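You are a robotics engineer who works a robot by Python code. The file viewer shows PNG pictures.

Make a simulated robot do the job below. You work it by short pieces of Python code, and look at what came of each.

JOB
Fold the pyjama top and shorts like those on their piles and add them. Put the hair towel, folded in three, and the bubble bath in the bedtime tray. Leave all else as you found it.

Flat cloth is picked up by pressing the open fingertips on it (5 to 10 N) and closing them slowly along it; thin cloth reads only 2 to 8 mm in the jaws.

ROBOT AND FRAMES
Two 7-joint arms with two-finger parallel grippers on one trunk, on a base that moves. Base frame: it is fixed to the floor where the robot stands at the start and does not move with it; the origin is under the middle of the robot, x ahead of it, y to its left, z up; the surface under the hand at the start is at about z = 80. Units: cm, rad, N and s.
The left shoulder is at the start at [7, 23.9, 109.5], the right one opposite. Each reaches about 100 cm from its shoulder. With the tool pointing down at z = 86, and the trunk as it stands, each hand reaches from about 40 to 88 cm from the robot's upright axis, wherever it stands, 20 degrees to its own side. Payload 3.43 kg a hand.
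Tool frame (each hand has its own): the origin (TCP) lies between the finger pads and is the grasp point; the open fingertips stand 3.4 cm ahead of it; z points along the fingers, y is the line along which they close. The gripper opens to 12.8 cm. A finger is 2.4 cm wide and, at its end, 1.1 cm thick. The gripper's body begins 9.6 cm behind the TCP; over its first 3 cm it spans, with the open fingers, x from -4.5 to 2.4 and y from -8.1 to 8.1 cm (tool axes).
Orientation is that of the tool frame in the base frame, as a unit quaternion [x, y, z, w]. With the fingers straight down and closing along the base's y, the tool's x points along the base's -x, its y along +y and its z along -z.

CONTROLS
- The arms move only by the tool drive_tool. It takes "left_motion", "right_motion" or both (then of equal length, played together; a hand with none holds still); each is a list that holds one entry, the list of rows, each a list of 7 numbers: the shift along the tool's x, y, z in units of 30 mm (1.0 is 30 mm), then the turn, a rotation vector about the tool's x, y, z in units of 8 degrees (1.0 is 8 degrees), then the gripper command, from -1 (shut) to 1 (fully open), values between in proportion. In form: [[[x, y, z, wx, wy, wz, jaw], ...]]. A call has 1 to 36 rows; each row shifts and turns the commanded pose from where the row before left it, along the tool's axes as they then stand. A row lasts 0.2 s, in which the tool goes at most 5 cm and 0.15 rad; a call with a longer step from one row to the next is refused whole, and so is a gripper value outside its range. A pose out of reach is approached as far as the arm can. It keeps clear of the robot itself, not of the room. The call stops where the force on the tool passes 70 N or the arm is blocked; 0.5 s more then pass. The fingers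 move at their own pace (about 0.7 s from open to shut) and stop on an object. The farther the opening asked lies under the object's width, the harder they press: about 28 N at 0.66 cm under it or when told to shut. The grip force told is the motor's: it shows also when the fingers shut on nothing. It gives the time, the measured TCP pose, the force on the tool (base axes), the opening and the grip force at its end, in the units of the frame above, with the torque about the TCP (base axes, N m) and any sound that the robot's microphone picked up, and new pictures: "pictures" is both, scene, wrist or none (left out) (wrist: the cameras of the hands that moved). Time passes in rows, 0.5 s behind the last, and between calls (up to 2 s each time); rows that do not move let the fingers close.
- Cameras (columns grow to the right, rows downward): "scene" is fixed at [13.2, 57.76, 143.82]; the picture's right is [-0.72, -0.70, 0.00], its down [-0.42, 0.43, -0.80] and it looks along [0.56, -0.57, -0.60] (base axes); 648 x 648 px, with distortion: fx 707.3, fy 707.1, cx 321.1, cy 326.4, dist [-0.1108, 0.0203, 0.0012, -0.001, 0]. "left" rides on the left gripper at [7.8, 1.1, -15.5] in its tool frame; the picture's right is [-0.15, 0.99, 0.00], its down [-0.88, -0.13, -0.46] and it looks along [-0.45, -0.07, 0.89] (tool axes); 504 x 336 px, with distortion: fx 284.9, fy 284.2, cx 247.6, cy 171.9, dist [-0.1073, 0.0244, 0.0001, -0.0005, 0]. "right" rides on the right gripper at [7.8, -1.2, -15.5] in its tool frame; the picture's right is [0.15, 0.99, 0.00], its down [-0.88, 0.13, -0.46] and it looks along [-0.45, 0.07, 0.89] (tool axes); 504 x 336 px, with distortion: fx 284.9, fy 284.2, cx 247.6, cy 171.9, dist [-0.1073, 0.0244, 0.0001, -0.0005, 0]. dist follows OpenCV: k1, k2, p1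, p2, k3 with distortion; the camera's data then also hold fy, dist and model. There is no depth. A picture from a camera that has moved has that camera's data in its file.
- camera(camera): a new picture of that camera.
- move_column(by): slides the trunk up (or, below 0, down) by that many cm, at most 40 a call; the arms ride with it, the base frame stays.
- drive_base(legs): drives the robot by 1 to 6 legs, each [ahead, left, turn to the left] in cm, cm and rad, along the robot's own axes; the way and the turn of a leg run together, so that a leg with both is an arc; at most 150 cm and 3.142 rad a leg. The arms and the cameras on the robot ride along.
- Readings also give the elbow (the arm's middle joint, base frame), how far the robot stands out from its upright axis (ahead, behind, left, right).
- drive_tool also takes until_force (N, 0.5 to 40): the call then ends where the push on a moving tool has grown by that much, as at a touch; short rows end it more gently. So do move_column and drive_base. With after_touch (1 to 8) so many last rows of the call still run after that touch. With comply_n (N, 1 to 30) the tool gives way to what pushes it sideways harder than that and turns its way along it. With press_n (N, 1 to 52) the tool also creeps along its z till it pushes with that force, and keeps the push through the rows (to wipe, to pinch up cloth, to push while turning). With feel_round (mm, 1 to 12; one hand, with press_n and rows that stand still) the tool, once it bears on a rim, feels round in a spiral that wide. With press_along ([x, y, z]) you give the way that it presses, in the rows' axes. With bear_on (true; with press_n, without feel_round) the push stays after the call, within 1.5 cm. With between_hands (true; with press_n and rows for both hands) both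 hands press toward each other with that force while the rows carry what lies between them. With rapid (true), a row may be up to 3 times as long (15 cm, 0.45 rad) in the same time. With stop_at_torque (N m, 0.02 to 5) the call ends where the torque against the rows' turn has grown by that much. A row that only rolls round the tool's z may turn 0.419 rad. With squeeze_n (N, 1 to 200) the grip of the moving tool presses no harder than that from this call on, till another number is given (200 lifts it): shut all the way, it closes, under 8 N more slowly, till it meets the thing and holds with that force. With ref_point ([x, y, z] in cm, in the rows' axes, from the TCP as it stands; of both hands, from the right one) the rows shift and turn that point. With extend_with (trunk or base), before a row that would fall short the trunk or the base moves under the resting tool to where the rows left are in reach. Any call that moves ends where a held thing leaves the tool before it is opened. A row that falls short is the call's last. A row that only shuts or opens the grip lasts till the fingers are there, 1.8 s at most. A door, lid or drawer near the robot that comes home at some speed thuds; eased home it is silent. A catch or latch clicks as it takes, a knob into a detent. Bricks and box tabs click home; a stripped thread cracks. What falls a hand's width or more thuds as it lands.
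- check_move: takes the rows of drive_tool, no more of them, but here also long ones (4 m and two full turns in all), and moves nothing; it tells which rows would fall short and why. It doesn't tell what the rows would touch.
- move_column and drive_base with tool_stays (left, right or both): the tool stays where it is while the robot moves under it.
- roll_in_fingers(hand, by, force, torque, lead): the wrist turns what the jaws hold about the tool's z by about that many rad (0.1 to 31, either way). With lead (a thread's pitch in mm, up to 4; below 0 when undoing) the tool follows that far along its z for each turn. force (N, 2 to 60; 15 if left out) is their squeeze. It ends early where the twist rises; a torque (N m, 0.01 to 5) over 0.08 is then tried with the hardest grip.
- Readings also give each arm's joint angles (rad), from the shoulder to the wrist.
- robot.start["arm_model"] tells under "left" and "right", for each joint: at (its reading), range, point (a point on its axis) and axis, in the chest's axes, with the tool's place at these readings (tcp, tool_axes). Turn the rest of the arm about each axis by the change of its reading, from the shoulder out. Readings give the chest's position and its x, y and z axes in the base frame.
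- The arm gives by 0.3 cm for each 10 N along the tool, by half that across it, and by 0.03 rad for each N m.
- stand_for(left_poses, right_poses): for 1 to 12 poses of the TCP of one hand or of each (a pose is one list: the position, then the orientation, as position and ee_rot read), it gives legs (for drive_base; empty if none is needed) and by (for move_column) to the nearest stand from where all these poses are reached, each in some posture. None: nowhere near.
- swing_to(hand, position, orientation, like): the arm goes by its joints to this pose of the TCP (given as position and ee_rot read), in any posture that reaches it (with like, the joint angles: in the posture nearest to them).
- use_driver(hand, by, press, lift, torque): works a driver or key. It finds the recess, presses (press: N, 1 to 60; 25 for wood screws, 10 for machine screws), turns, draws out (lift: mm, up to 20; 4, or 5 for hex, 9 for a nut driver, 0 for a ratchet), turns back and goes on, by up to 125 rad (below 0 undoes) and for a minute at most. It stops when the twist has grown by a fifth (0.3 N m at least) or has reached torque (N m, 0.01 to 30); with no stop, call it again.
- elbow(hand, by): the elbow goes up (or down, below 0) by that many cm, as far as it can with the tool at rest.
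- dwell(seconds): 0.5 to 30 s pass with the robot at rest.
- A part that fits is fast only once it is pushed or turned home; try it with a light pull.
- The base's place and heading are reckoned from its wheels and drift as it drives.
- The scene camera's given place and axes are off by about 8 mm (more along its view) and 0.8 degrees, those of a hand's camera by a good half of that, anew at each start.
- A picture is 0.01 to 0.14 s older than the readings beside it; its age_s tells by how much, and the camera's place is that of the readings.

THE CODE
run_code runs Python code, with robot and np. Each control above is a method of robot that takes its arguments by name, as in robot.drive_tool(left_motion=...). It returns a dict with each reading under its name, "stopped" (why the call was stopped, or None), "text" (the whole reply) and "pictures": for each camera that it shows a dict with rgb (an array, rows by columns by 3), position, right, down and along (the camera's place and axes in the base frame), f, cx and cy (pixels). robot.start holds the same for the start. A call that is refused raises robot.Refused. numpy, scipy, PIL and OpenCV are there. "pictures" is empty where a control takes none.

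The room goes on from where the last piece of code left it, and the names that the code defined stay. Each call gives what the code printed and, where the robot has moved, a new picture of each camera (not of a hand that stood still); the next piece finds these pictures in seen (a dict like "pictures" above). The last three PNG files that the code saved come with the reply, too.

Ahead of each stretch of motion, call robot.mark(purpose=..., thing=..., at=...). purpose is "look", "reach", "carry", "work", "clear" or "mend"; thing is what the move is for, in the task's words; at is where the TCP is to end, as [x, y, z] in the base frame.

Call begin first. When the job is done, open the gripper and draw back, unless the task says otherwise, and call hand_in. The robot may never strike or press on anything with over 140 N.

Request:
begin()

```text
The code runs in /workdir/runs/start0.
time_s: 0.0
left_position: [60.14, 36.99, 104.17]
left_ee_rot: [0.0, 1.0, 0.0, 0.0]
left_contact_force: [0.3, -0.1, 0.6]
left_moment: [-0.02, 0.0, 0.0]
left_width: 12.78
left_finger_force: 0.1
left_joint angles: [1.665, 0.902, -1.194, 1.644, 1.667, -2.012, 0.773]
left_elbow: [35.75, 55.77, 113.39]
right_position: [70.67, -9.19, 104.18]
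right_ee_rot: [-0.001, 1.0, -0.001, -0.001]
right_contact_force: [0.5, -0.1, -0.1]
right_moment: [0.03, -0.01, 0.01]
right_width: 12.78
right_finger_force: 0.0
right_joint angles: [1.784, 0.291, -1.421, 1.178, -1.461, 1.84, -2.224]
right_elbow: [47.87, -32.76, 118.82]
trunk travel left (down, up): [-57.5, 36.5]
robot x, y, heading: [0.02, -0.19, 0.003]
stands out: [76.2, 29.9, 64.1, 41.0]
chest position: [0.42, 0.07, 109.46]
chest axes: [[1.0, 0.0, -0.0047], [0.0, 1.0, -0.0011], [0.0047, 0.0011, 1.0]]
at 0 s; pictures: scene, right, left
```

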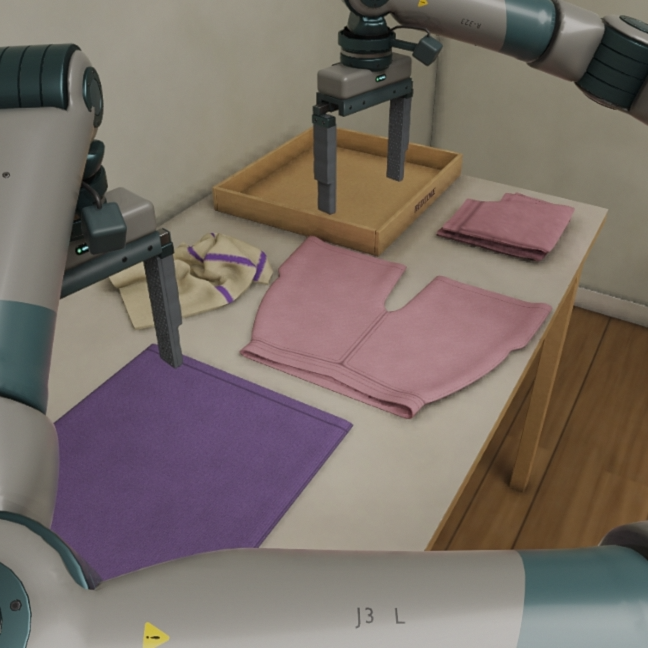

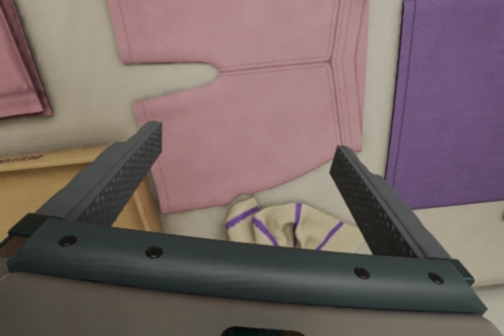

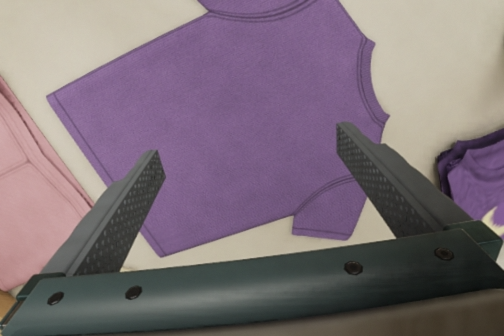

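```python
import numpy as np, cv2
from PIL import Image
print(robot.start.keys())
for k,p in robot.start['pictures'].items():
    print(k,{a:(b if a!='rgb' else b.shape) for a,b in p.items()})
print(robot.start['arm_model'])
def save(p,name,s=2,crop=None):
    im=p['rgb']
    if crop: im=im[crop[1]:crop[3],crop[0]:crop[2]]
    Image.fromarray(np.asarray(im).astype(np.uint8)).resize((int(im.shape[1]*s),int(im.shape[0]*s)),Image.LANCZOS).save(name)
P0=robot.start['pictures']
save(P0['scene'],'s.png',2);save(P0['left'],'l.png',2.5);save(P0['right'],'r.png',2.5)
```

```text
dict_keys(['stopped', 'text', 'time_s', 'left_position', 'left_ee_rot', 'left_contact_force', 'left_moment', 'left_width', 'left_finger_force', 'left_joint angles', 'left_elbow', 'right_position', 'right_ee_rot', 'right_contact_force', 'right_moment', 'right_width', 'right_finger_force', 'right_joint angles', 'right_elbow', 'trunk travel left (down, up)', 'robot x, y, heading', 'stands out', 'chest position', 'chest axes', 'pictures', 'arm_model'])
scene {'position': array([ 13.2 ,  57.76, 143.82]), 'right': array([-0.7161, -0.698 ,  0.    ]), 'down': array([-0.4187,  0.4295, -0.8001]), 'along': array([ 0.5585, -0.573 , -0.5998]), 'f': 707.3, 'cx': 321.1, 'cy': 326.4, 'fy': 707.1, 'dist': array([-0.1108,  0.0203,  0.0012, -0.001 ,  0.    ]), 'model': 'radial', 'age_s': 0.067, 'rgb': (648, 648, 3)}
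right {'position': array([ 63.04, -10.38, 119.81]), 'right': array([-1.454e-01,  9.894e-01, -8.000e-04]), 'down': array([0.8816, 0.1299, 0.4537]), 'along': array([ 0.449 ,  0.0652, -0.8911]), 'f': 284.9, 'cx': 247.6, 'cy': 171.9, 'fy': 284.2, 'dist': array([-1.073e-01,  2.440e-02,  1.000e-04, -5.000e-04,  0.000e+00]), 'model': 'radial', 'age_s': 0.023, 'rgb': (336, 504, 3)}
left {'position': array([ 52.41,  38.1 , 119.75]), 'right': array([ 1.470e-01,  9.891e-01, -1.000e-04]), 'down': array([ 0.8805, -0.1308,  0.4557]), 'along': array([ 0.4507, -0.0671, -0.8901]), 'f': 284.9, 'cx': 247.6, 'cy': 171.9, 'fy': 284.2, 'dist': array([-1.073e-01,  2.440e-02,  1.000e-04, -5.000e-04,  0.000e+00]), 'model': 'radial', 'age_s': 0.022, 'rgb': (336, 504, 3)}
{'left': {'at': [1.6647, 0.90303, -1.19433, 1.64358, 1.66749, -2.01184, 0.77301], 'range': [[-1.15192, 2.96706], [-0.40143, 2.56563], [-2.56563, 2.56563], [0.03491, 2.51327], [-2.86234, 2.86234], [-2.00713, 2.00713], [-3.00197, 3.00197]], 'point': [[6.49, 16.21, 0.09], [6.49, 23.82, 0.09], [14.41, 33.91, 0.89], [35.14, 55.57, 4.17], [44.25, 51.19, 9.12], [58.99, 36.72, 18.99], [59.03, 36.73, 13.49]], 'axis': [[0.0, -1.0, -0.0011], [-0.0984, -0.0011, 0.9952], [-0.6163, -0.7851, -0.0618], [0.3787, -0.2266, -0.8974], [-0.6439, 0.6319, -0.4313], [-0.6983, -0.7158, -0.0064], [-0.0079, -0.0012, 1.0]], 'slides': [False, False, False, False, False, False, False], 'tcp': [59.17, 36.75, -4.61], 'tool_axes': [[-1.0, -0.0001, -0.0079], [-0.0001, 1.0, 0.0012], [0.0079, 0.0012, -1.0]]}, 'right': {'at': [1.78355, 0.29095, -1.4214, 1.1788, -1.46084, 1.83905, -2.22337], 'range': [[-1.15192, 2.96706], [-0.40143, 2.56563], [-2.56563, 2.56563], [0.03491, 2.51327], [-2.86234, 2.86234], [-2.00713, 2.00713], [-3.00197, 3.00197]], 'point': [[6.49, -16.45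, 0.05], [6.49, -24.07, 0.04], [18.51, -27.76, 2.69], [47.36, -33.27, 9.56], [56.16, -27.07, 12.84], [69.52, -9.55, 19.03], [69.56, -9.54, 13.53]], 'axis': [[0.0, -1.0, -0.0011], [0.2157, 0.0011, -0.9765], [0.9354, -0.287, 0.2063], [-0.255, -0.1437, 0.9562], [0.5836, 0.7656, 0.2707], [-0.7943, 0.6075, -0.0058], [0.0081, 0.0012, -1.0]], 'slides': [False, False, False, False, False, False, False], 'tcp': [69.71, -9.52, -4.57], 'tool_axes': [[-1.0, 0.0004, -0.0081], [0.0003, 1.0, 0.0012], [0.0081, 0.0012, -1.0]]}}
at 0 s; pictures: s.png, l.png, r.png
```

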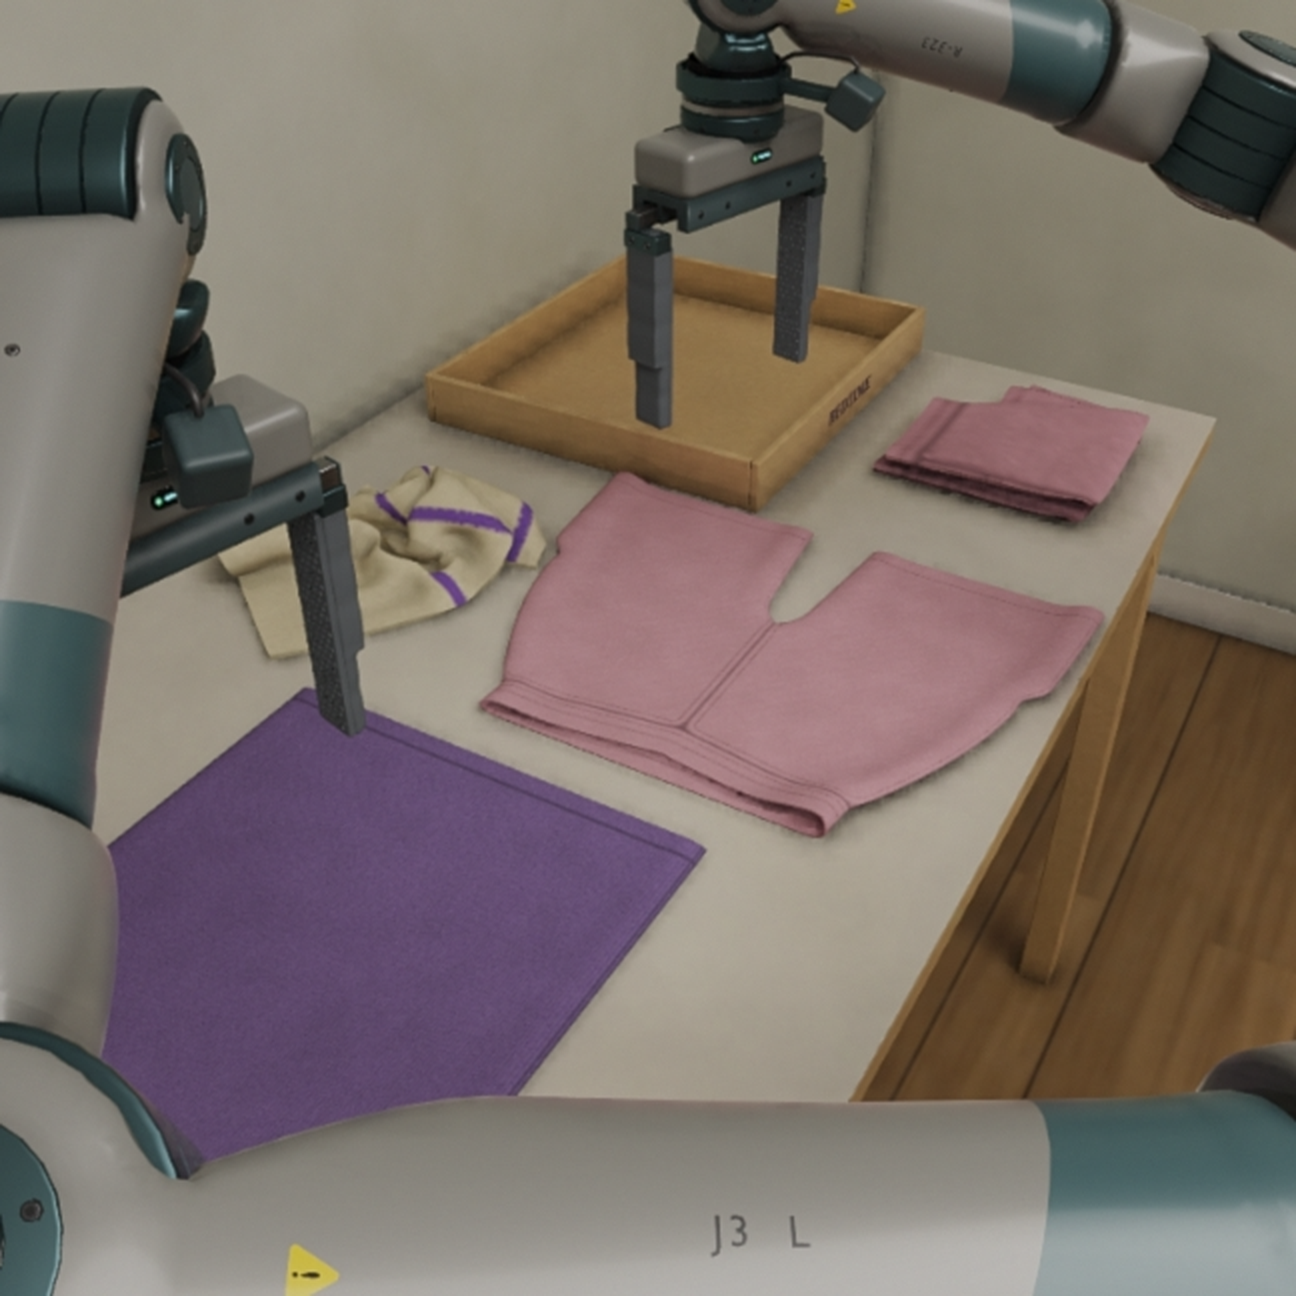

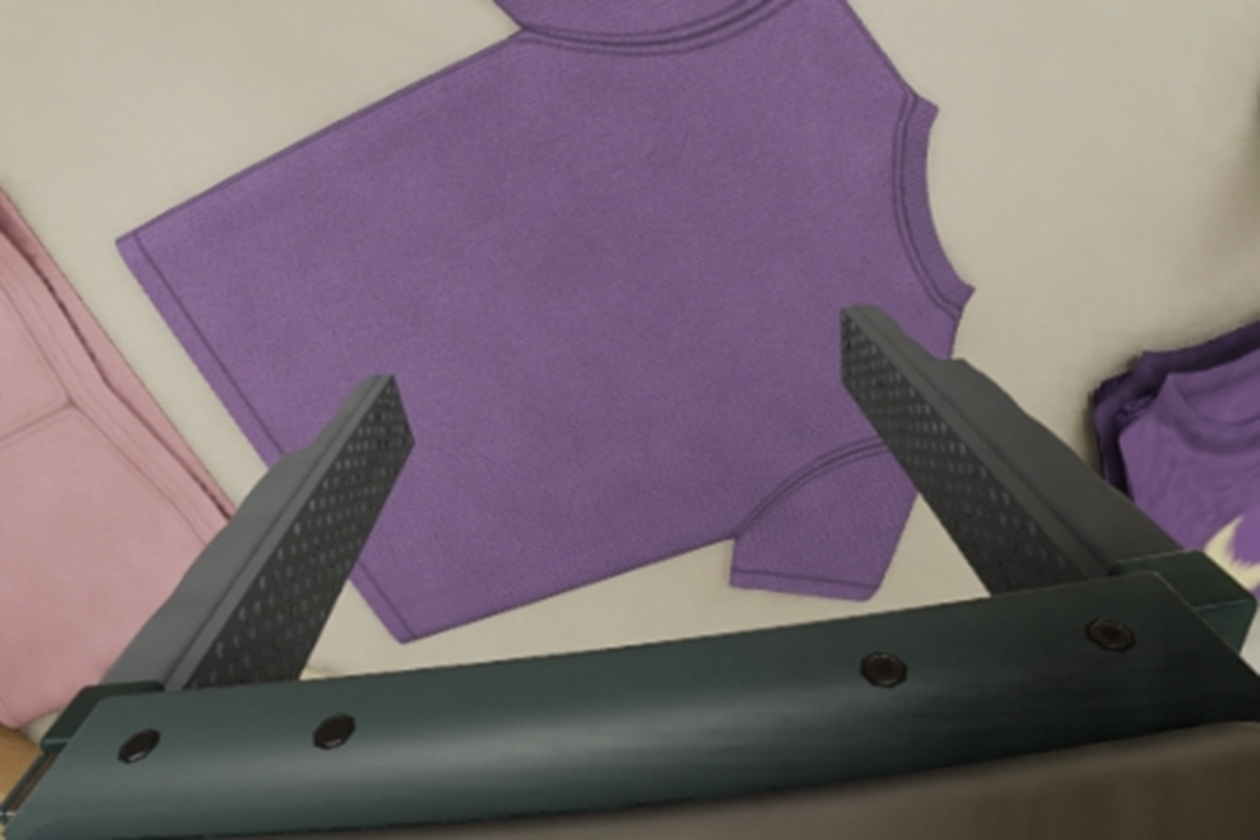

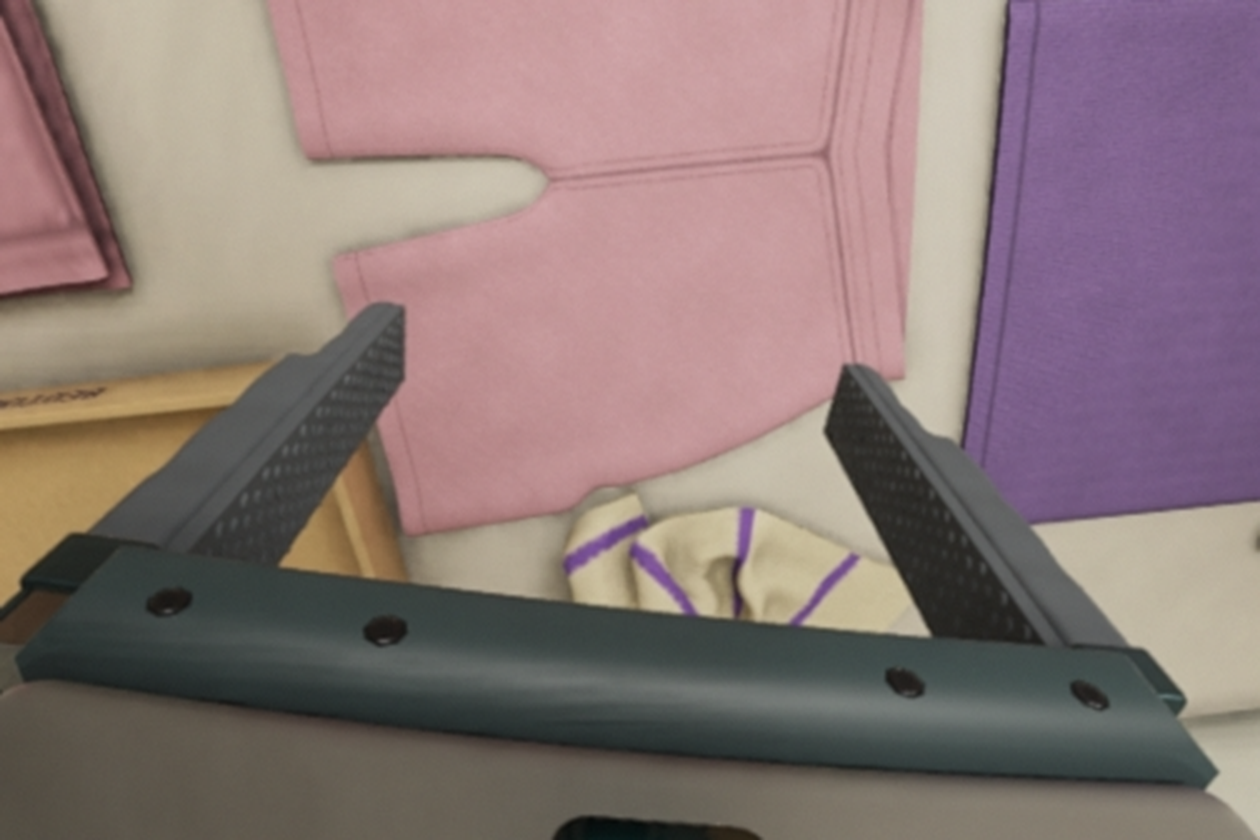

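```python
from scipy.spatial.transform import Rotation as Rot
def proj(p,X):
    X=np.asarray(X,float); d=X-p['position']
    z=d@p['along']; x=(d@p['right'])/z; y=(d@p['down'])/z
    k1,k2,p1,p2,k3=p['dist']; r2=x*x+y*y; rad=1+k1*r2+k2*r2*r2+k3*r2**3
    xd=x*rad+2*p1*x*y+p2*(r2+2*x*x); yd=y*rad+p1*(r2+2*y*y)+2*p2*x*y
    u=p['f']*xd+p['cx']; v=p['fy']*yd+p['cy']
    bad=(z<=0)|(r2>2.2)
    return np.stack([np.where(bad,-1e4,u),np.where(bad,-1e4,v)],-1)
def ray(p,u,v):
    K=np.array([[p['f'],0,p['cx']],[0,p['fy'],p['cy']],[0,0,1]])
    xy=cv2.undistortPointsIter(np.array([[[u,v]]],float),K,np.array(p['dist'],float),None,None,(3,100,1e-9))[0,0]
    d=xy[0]*p['right']+xy[1]*p['down']+p['along']; return d/np.linalg.norm(d)
def bp(p,u,v,z=80):
    d=ray(p,u,v); t=(z-p['position'][2])/d[2]; return p['position']+t*d
def tri(obs):
    A=np.zeros((3,3));b=np.zeros(3)
    for p,u,v in obs:
        d=ray(p,u,v);M=np.eye(3)-np.outer(d,d);A+=M;b+=M@p['position']
    X=np.linalg.solve(A,b)
    return X,[float(np.linalg.norm(np.cross(X-p['position'],ray(p,u,v)))) for p,u,v in obs]
def ortho(p,name=None,z=80,xr=(30,110),yr=(-80,90),s=8,grid=10,pts=None):
    xs=np.arange(xr[1],xr[0],-1/s); ys=np.arange(yr[1],yr[0],-1/s)
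    X,Y=np.meshgrid(xs,ys,indexing='ij')
    uv=proj(p,np.stack([X,Y,np.full_like(X,z)],-1)).astype(np.float32)
    im=cv2.remap(np.ascontiguousarray(p['rgb']).astype(np.uint8),uv[...,0],uv[...,1],cv2.INTER_CUBIC)
    if grid:
        ov=im.copy()
        for x in range(int(np.ceil(xr[0]/grid)*grid),int(xr[1])+1,grid):
            r=int((xr[1]-x)*s); cv2.line(ov,(0,r),(im.shape[1],r),(0,255,255),1)
        for y in range(int(np.ceil(yr[0]/grid)*grid),int(yr[1])+1,grid):
            c=int((yr[1]-y)*s); cv2.line(ov,(c,0),(c,im.shape[0]),(0,255,255),1)
        im=cv2.addWeighted(ov,0.3,im,0.7,0)
        for x in range(int(np.ceil(xr[0]/grid)*grid),int(xr[1])+1,grid):
            r=int((xr[1]-x)*s); cv2.putText(im,str(x),(2,r-2),0,0.45,(255,255,0),1)
        for y in range(int(np.ceil(yr[0]/grid)*grid),int(yr[1])+1,grid):
            c=int((yr[1]-y)*s); cv2.putText(im,str(y),(c+2,12),0,0.45,(255,255,0),1)
    if pts is not None:
        for q in pts: cv2.circle(im,(int((yr[1]-q[1])*s),int((xr[1]-q[0])*s)),4,(255,0,0),1)
    if name: Image.fromarray(im).save(name)
    return im
for k in P0: ortho(P0[k],k+'_o.png',xr=(25,115))
print(tri([(P0['scene'],705/2,850/2),(P0['left'],116/2.5,242/2.5)]))
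print(tri([(P0['scene'],303/2,688/2),(P0['left'],403/2.5,643/2.5)]))
print(tri([(P0['scene'],778/2,622/2),(P0['right'],549/2.5,180/2.5)]))
print(tri([(P0['scene'],684/2,726/2),(P0['right'],826/2.5,152/2.5),(P0['left'],75/2.5,403/2.5)]))
```

```text
(array([56.15692832,  7.51750962, 78.75440941]), [0.3931758386249713, 0.39317583862494837])
(array([90.73676513, 15.01674512, 77.13785029]), [0.33237009293199377, 0.3323700929320006])
(array([ 68.43947812, -13.6086853 ,  79.68039745]), [0.34134443376650797, 0.3413444337665123])
(array([64.91210148,  0.8378562 , 80.22216788]), [0.4431390098264934, 0.15282184026666593, 0.4120578589630626])
at 0 s; pictures: scene_o.png, right_o.png, left_o.png
```

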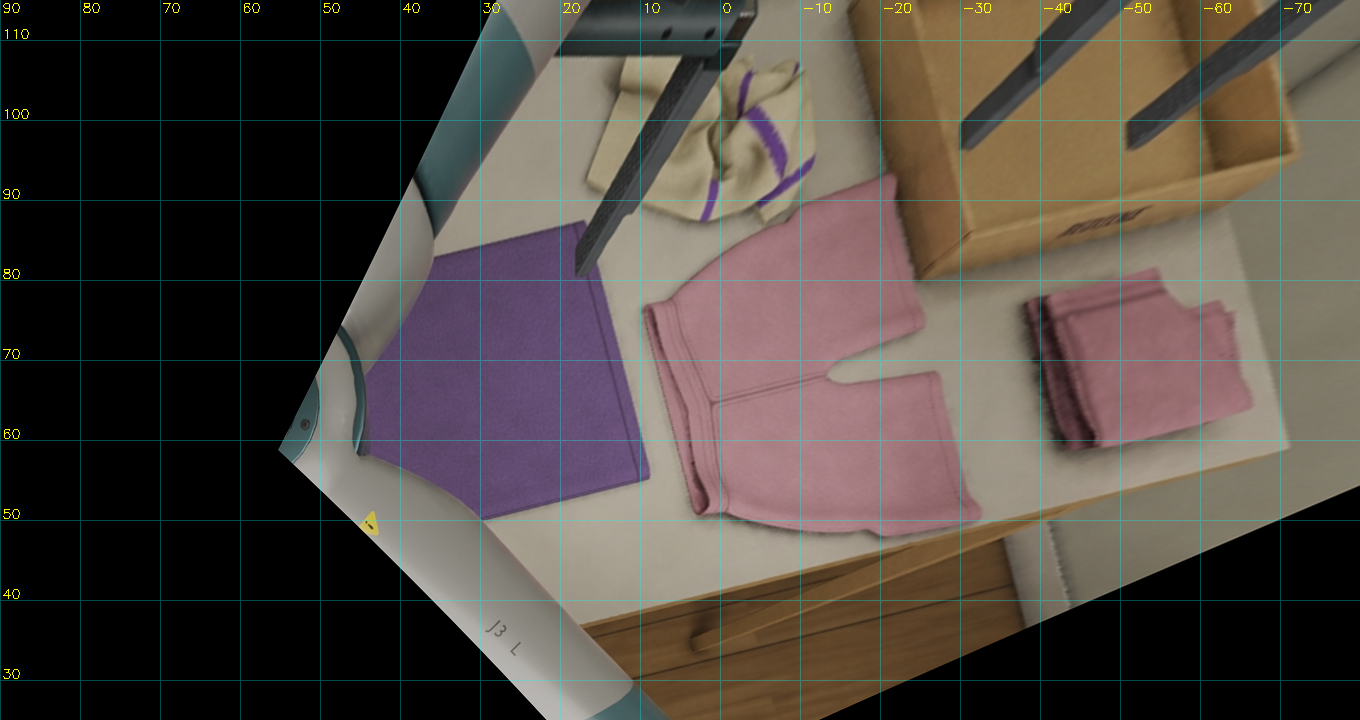

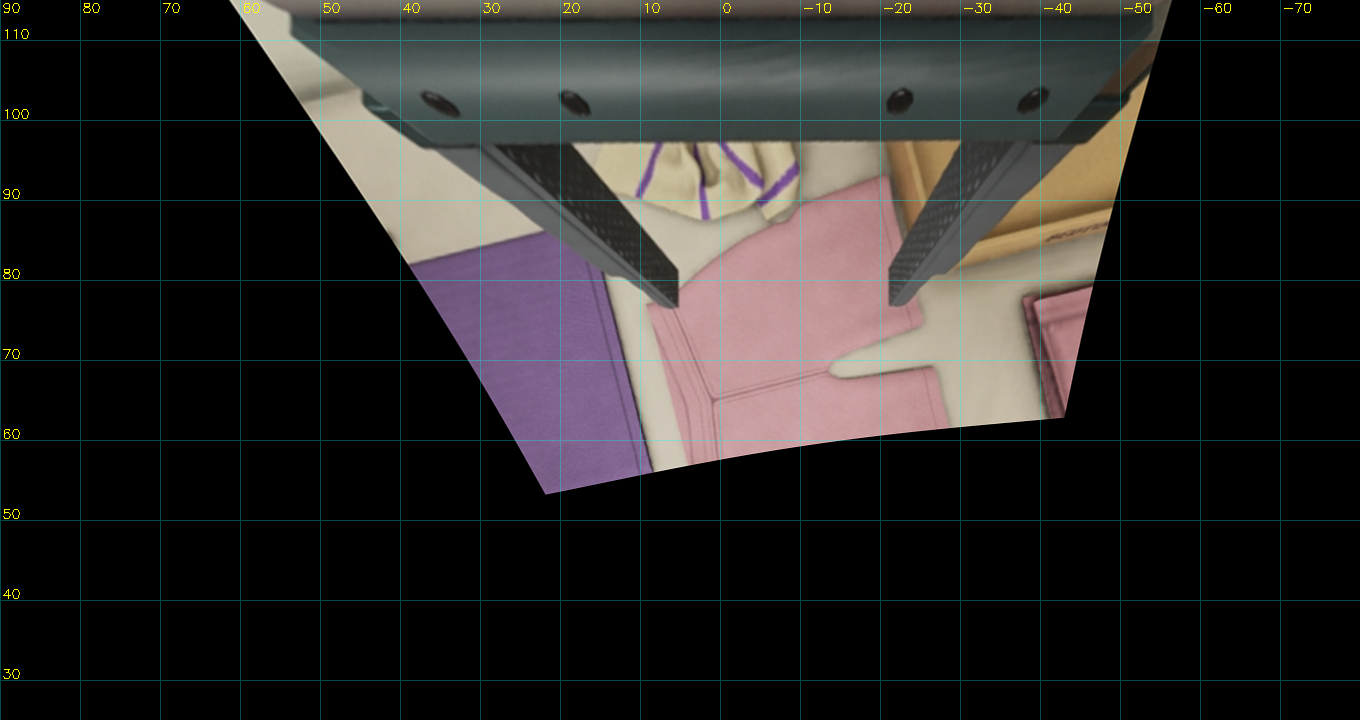

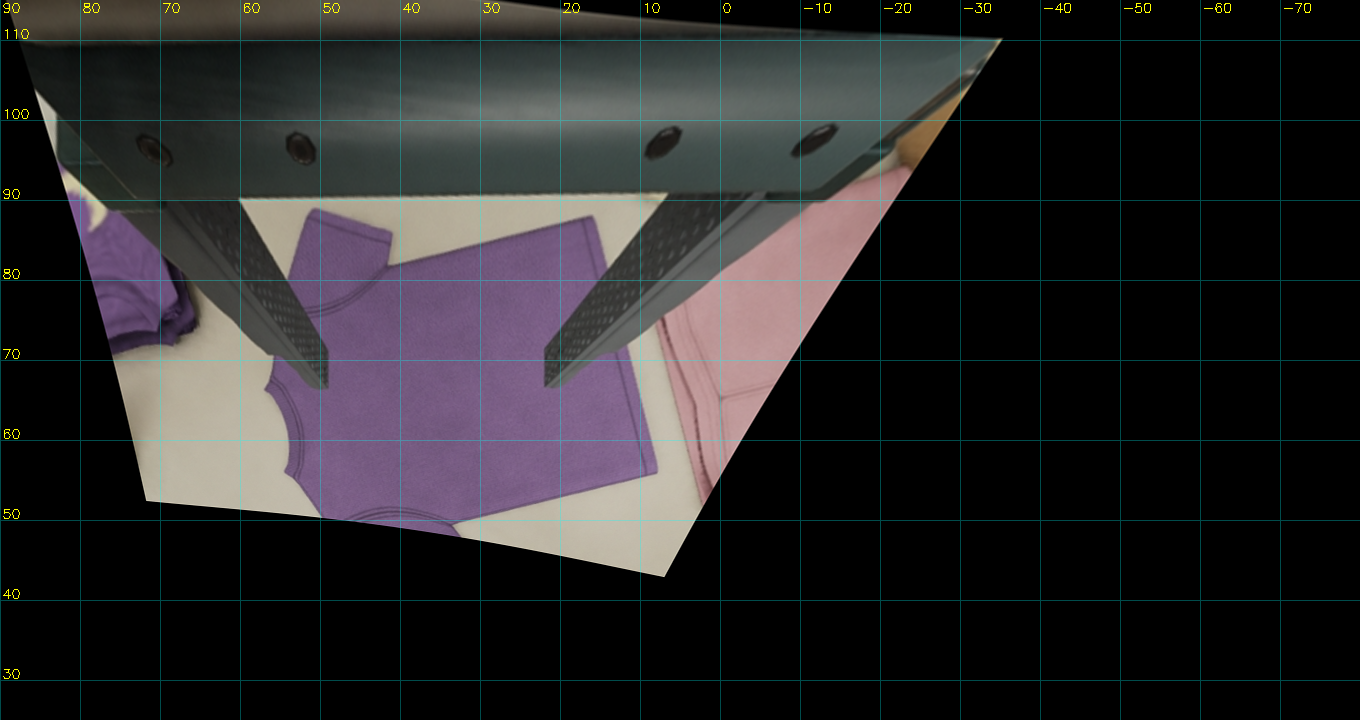

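```python
from scipy.spatial.transform import Slerp
from scipy.interpolate import CubicSpline, PchipInterpolator
R0=Rot.from_quat([0,1,0,0])
def down(yaw=0,tilt=0,tdir=None):
    # yaw deg about base z; tilt deg: fingers lean toward horizontal direction tdir (deg, default yaw)
    R=Rot.from_euler('z',yaw,degrees=True)*R0
    if tilt:
        a=np.radians(yaw if tdir is None else tdir)
        R=Rot.from_rotvec(np.radians(tilt)*np.array([np.sin(a),-np.cos(a),0]))*R
    return R
S={'last':robot.start,'jaw':{'left':1.0,'right':1.0}}
def pose(h):
    r=S['last']; return np.array(r[h+'_position'],float),Rot.from_quat(r[h+'_ee_rot'])
def jw(w): return float(np.clip(w/12.8*2-1,-1,1))
def torows(p0,Rr,ps,Rs,js):
    rows=[];p=p0;R=Rr
    for q,Q,j in zip(ps,Rs,js):
        d=R.inv().apply(q-p)/3; w=(R.inv()*Q).as_rotvec()/np.radians(8)
        rows.append([float(x) for x in (*d,*w,j)]); p=q;R=Q
    return rows
def dense(h,wps,start=None):
    p0,Rr=start if start else pose(h)
    ps=[p0];Rs=[Rr];js=[S['jaw'][h]]
    for w in wps:
        ps.append(np.array(w[0],float)); Rs.append(w[1] if len(w)>1 and w[1] is not None else Rs[-1]); js.append(w[2] if len(w)>2 and w[2] is not None else js[-1])
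    return np.array(ps),Rs,np.array(js)
def seglen(ps,Rs,v,wv):
    return np.array([max(np.linalg.norm(ps[i+1]-ps[i])/v,(Rs[i].inv()*Rs[i+1]).magnitude()/wv,0.3) for i in range(len(ps)-1)])
def ease(n,a=0.25):
    t=(np.arange(2000)+.5)/2000; k=min(a,3.0/n) if n>1 else .01
    vel=np.minimum(1,np.minimum(t,1-t)/k)+0.05; c=np.concatenate([[0],np.cumsum(vel)]);c/=c[-1]
    return np.interp(np.arange(1,n+1)/n,np.linspace(0,1,2001),c)
def build(plan,v=4.0,wv=0.13,n=None,start=None):
    # plan: {hand: waypoints}; hands with equally many waypoints pass them together
    D={h:dense(h,w,(start or {}).get(h)) for h,w in plan.items()}
    L={h:seglen(D[h][0],D[h][1],v,wv) for h in D}
    if len(D)==2 and len(L['left'])==len(L['right']):
        m=np.maximum(L['left'],L['right']);L={h:m for h in D}
    N=n or int(np.ceil(max(l.sum() for l in L.values())))+2
    while True:
        out={};ok=True;e=ease(N)
        for h,(ps,Rs,js) in D.items():
            T=np.concatenate([[0],np.cumsum(L[h])]);T/=T[-1]; ee=np.clip(e,0,1)
            P=PchipInterpolator(T,ps)(ee) if len(T)>2 else ps[0]+np.outer(ee,ps[1]-ps[0])
            Q=Slerp(T,Rot.concatenate(Rs))(ee); J=np.interp(ee,T,js)
            rows=torows(ps[0],Rs[0],P,[Q[i] for i in range(N)],J); a=np.array(rows)
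            if np.linalg.norm(a[:,:3],axis=1).max()*3>4.9 or np.linalg.norm(a[:,3:6],axis=1).max()*np.radians(8)>0.147: ok=False
            out[h]=rows
        if ok: return out
        N+=1
def brief(r,hands=('left','right')):
    for h in hands:
        R=Rot.from_quat(r[h+'_ee_rot']);m=R.as_matrix()
        print(h,'p',r[h+'_position'],'yaw %.1f'%np.degrees(np.arctan2(-m[0,1],m[1,1])),'z',np.round(m[:,2],2),'F',r[h+'_contact_force'],'w',r[h+'_width'],'g',r[h+'_finger_force'],'q',np.round(r[h+'_joint angles'],2),'el',r[h+'_elbow'])
    print('t',r['time_s'],'stopped',r['stopped'],'base',r['robot x, y, heading'],'chest',r['chest position'])
    first=r['text'].split('time_s')[0].strip()
    if first: print('>>',first[:600])
    for k in r:
        if k not in robot.start: print(k,':',r[k])
def run(rows,pictures='none',quiet=False,**kw):
    N=len(next(iter(rows.values())));k=int(np.ceil(N/36));sz=int(np.ceil(N/k))
    for i in range(0,N,sz):
        r=robot.drive_tool(**{h+'_motion':[x[i:i+sz]] for h,x in rows.items()},pictures=pictures if i+sz>=N else 'none',**kw)
        S['last']=r
        for h,x in rows.items(): S['jaw'][h]=x[i:i+sz][-1][6]
        if r['stopped']: break
    if not quiet: brief(r,list(rows))
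    return r
def go(left=None,right=None,v=4.0,wv=0.13,n=None,**kw):
    plan={h:w for h,w in (('left',left),('right',right)) if w}
    return run(build(plan,v,wv,n),**kw)
def chk(left=None,right=None,v=4.0,wv=0.13,start=None):
    plan={h:w for h,w in (('left',left),('right',right)) if w}
    rows=build(plan,v,wv)
    if len(next(iter(rows.values())))>36:
        out={}
        for h,w in plan.items():
            ps,Rs,js=dense(h,w); out[h]=torows(ps[0],Rs[0],ps[1:],Rs[1:],js[1:])
        rows=out
    r=robot.check_move(**{h+'_motion':[x] for h,x in rows.items()})
    print(r['text'][:900]); return r
wp=[((54,55,116),down(12)),((48,70,121),down(20))]
r=chk(left=wp); print(r.keys())
```

```text
every row is in reach
dict_keys(['stopped', 'text', 'every row is in reach', 'pictures'])
at 0 s; pictures: scene
```

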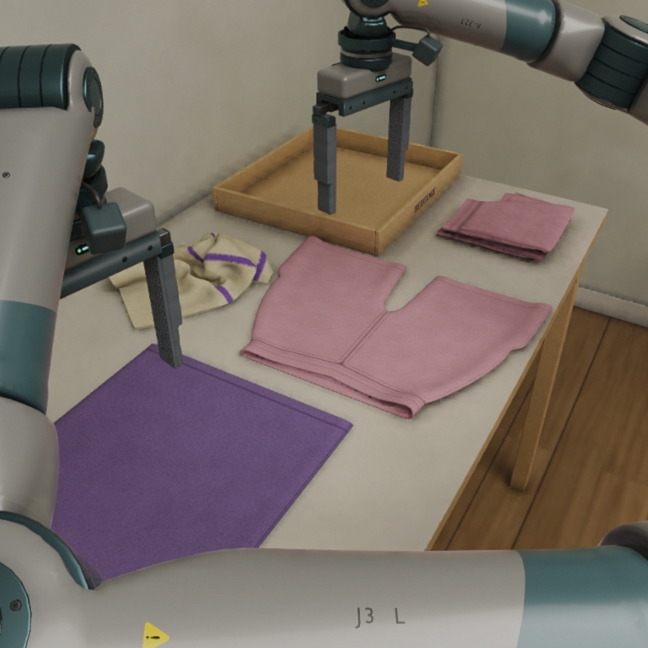

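```python
robot.mark(purpose='look',thing='pile of pyjama tops and bubble bath',at=[48,66,120])
r=go(left=[((55,50,115),down(10)),((48,66,120),down(18))],pictures='both')
L1=r['pictures']['left'];S1=r['pictures']['scene']
save(L1,'l.png',2.5); ortho(L1,'lo.png',xr=(20,115),yr=(0,130),s=9)
```

```text
left p [47.92, 65.76, 119.96] yaw 17.7 z [ 0.  0. -1.] F [-0.1, 0.1, 1.3] w 12.78 g 0.1 q [ 2.74  1.1  -2.36  1.18  1.88 -2.02  0.26] el [17.64, 60.88, 128.35]
t 3.7 stopped None base [0.02, -0.19, 0.003] chest [0.5, 0.27, 109.49]
left joints allow a turn about the tool's z of : [3.142, -2.793]
at 4 s; pictures: scene, left, l.png, lo.png
```

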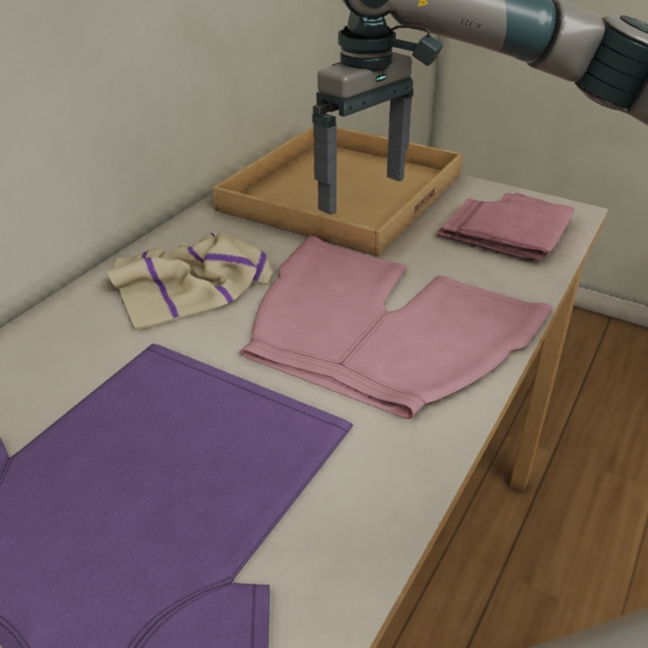

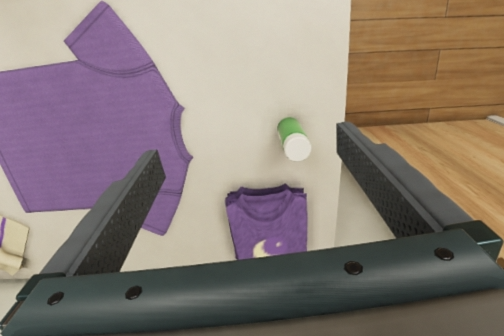

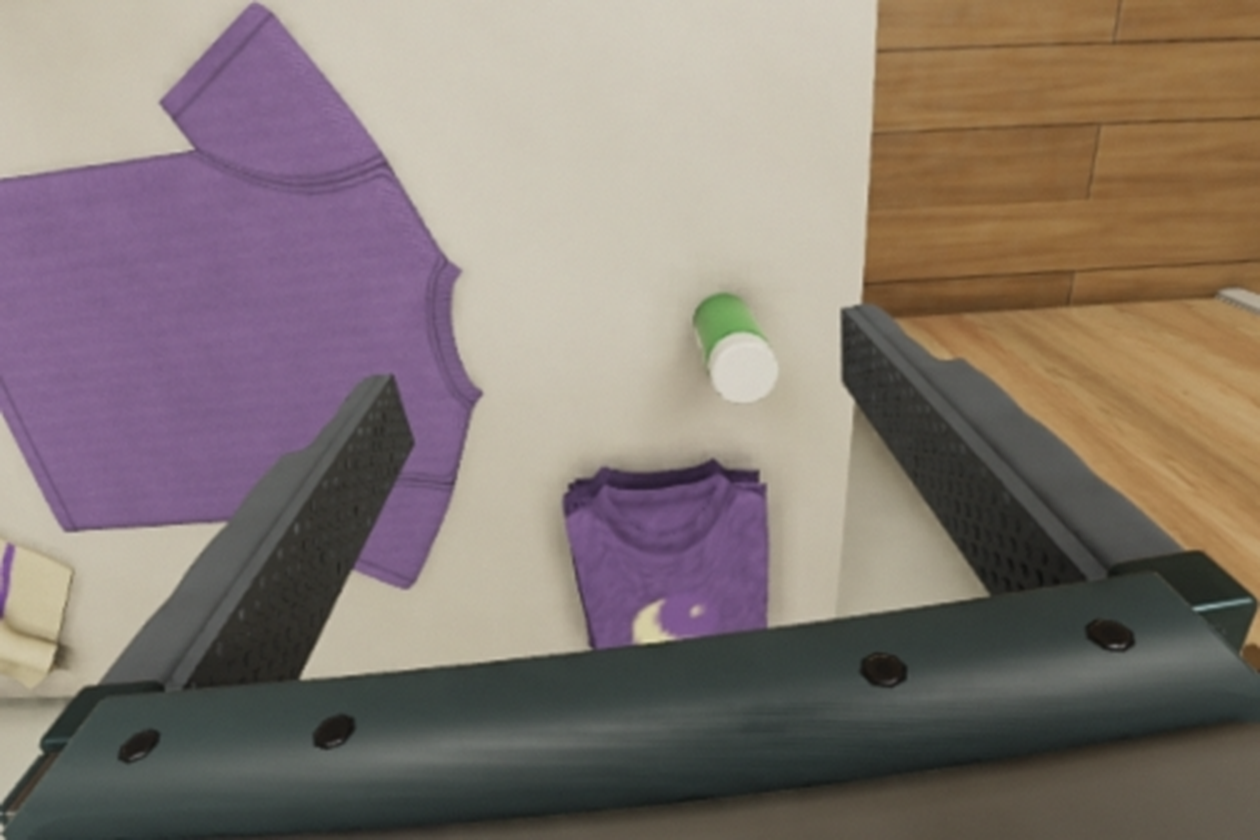

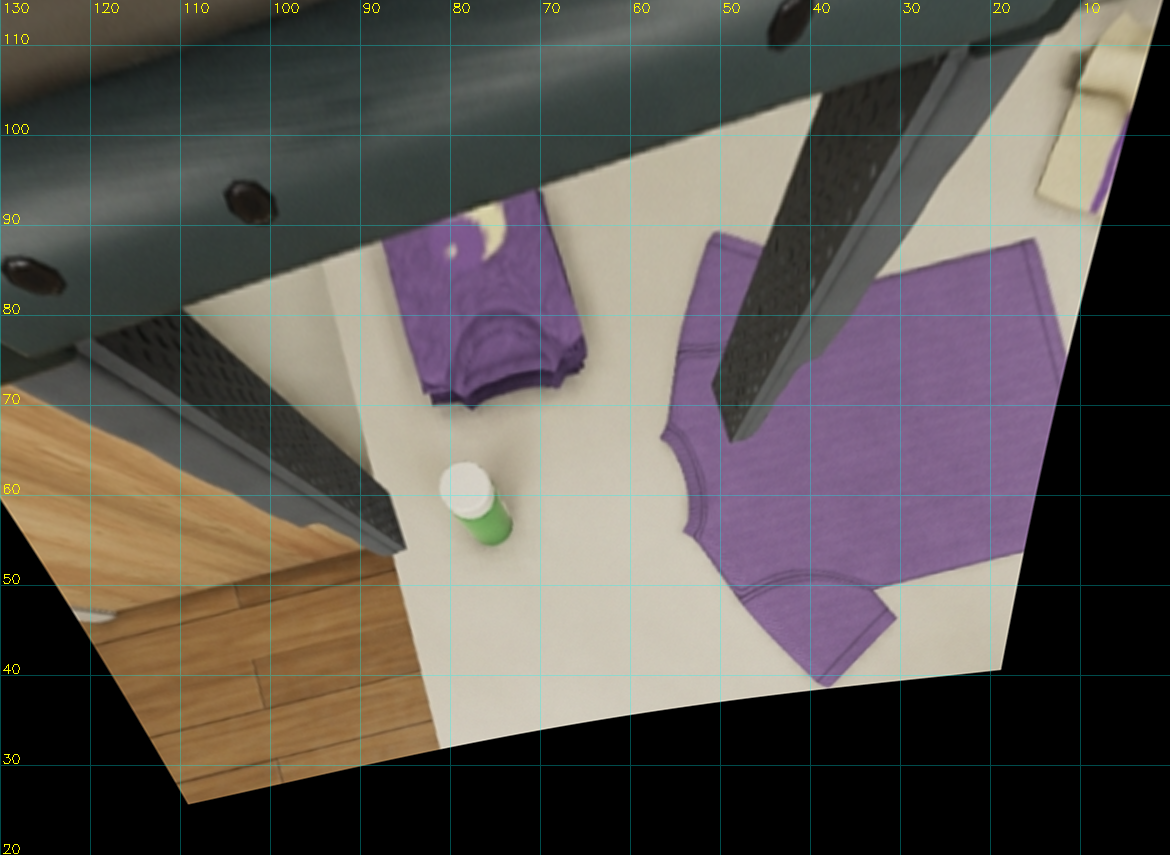

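```python
def gam(p,g=0.7):
    q=dict(p); q['rgb']=(255*(p['rgb']/255.)**g).astype(np.uint8); return q
save(gam(L1),'a.png',7,(205,105,335,270))
save(gam(S1),'b.png',7,(425,175,590,275))
save(S1,'c.png',6,(95,220,290,340))
```

```text
at 4 s; pictures: a.png, b.png, c.png
```

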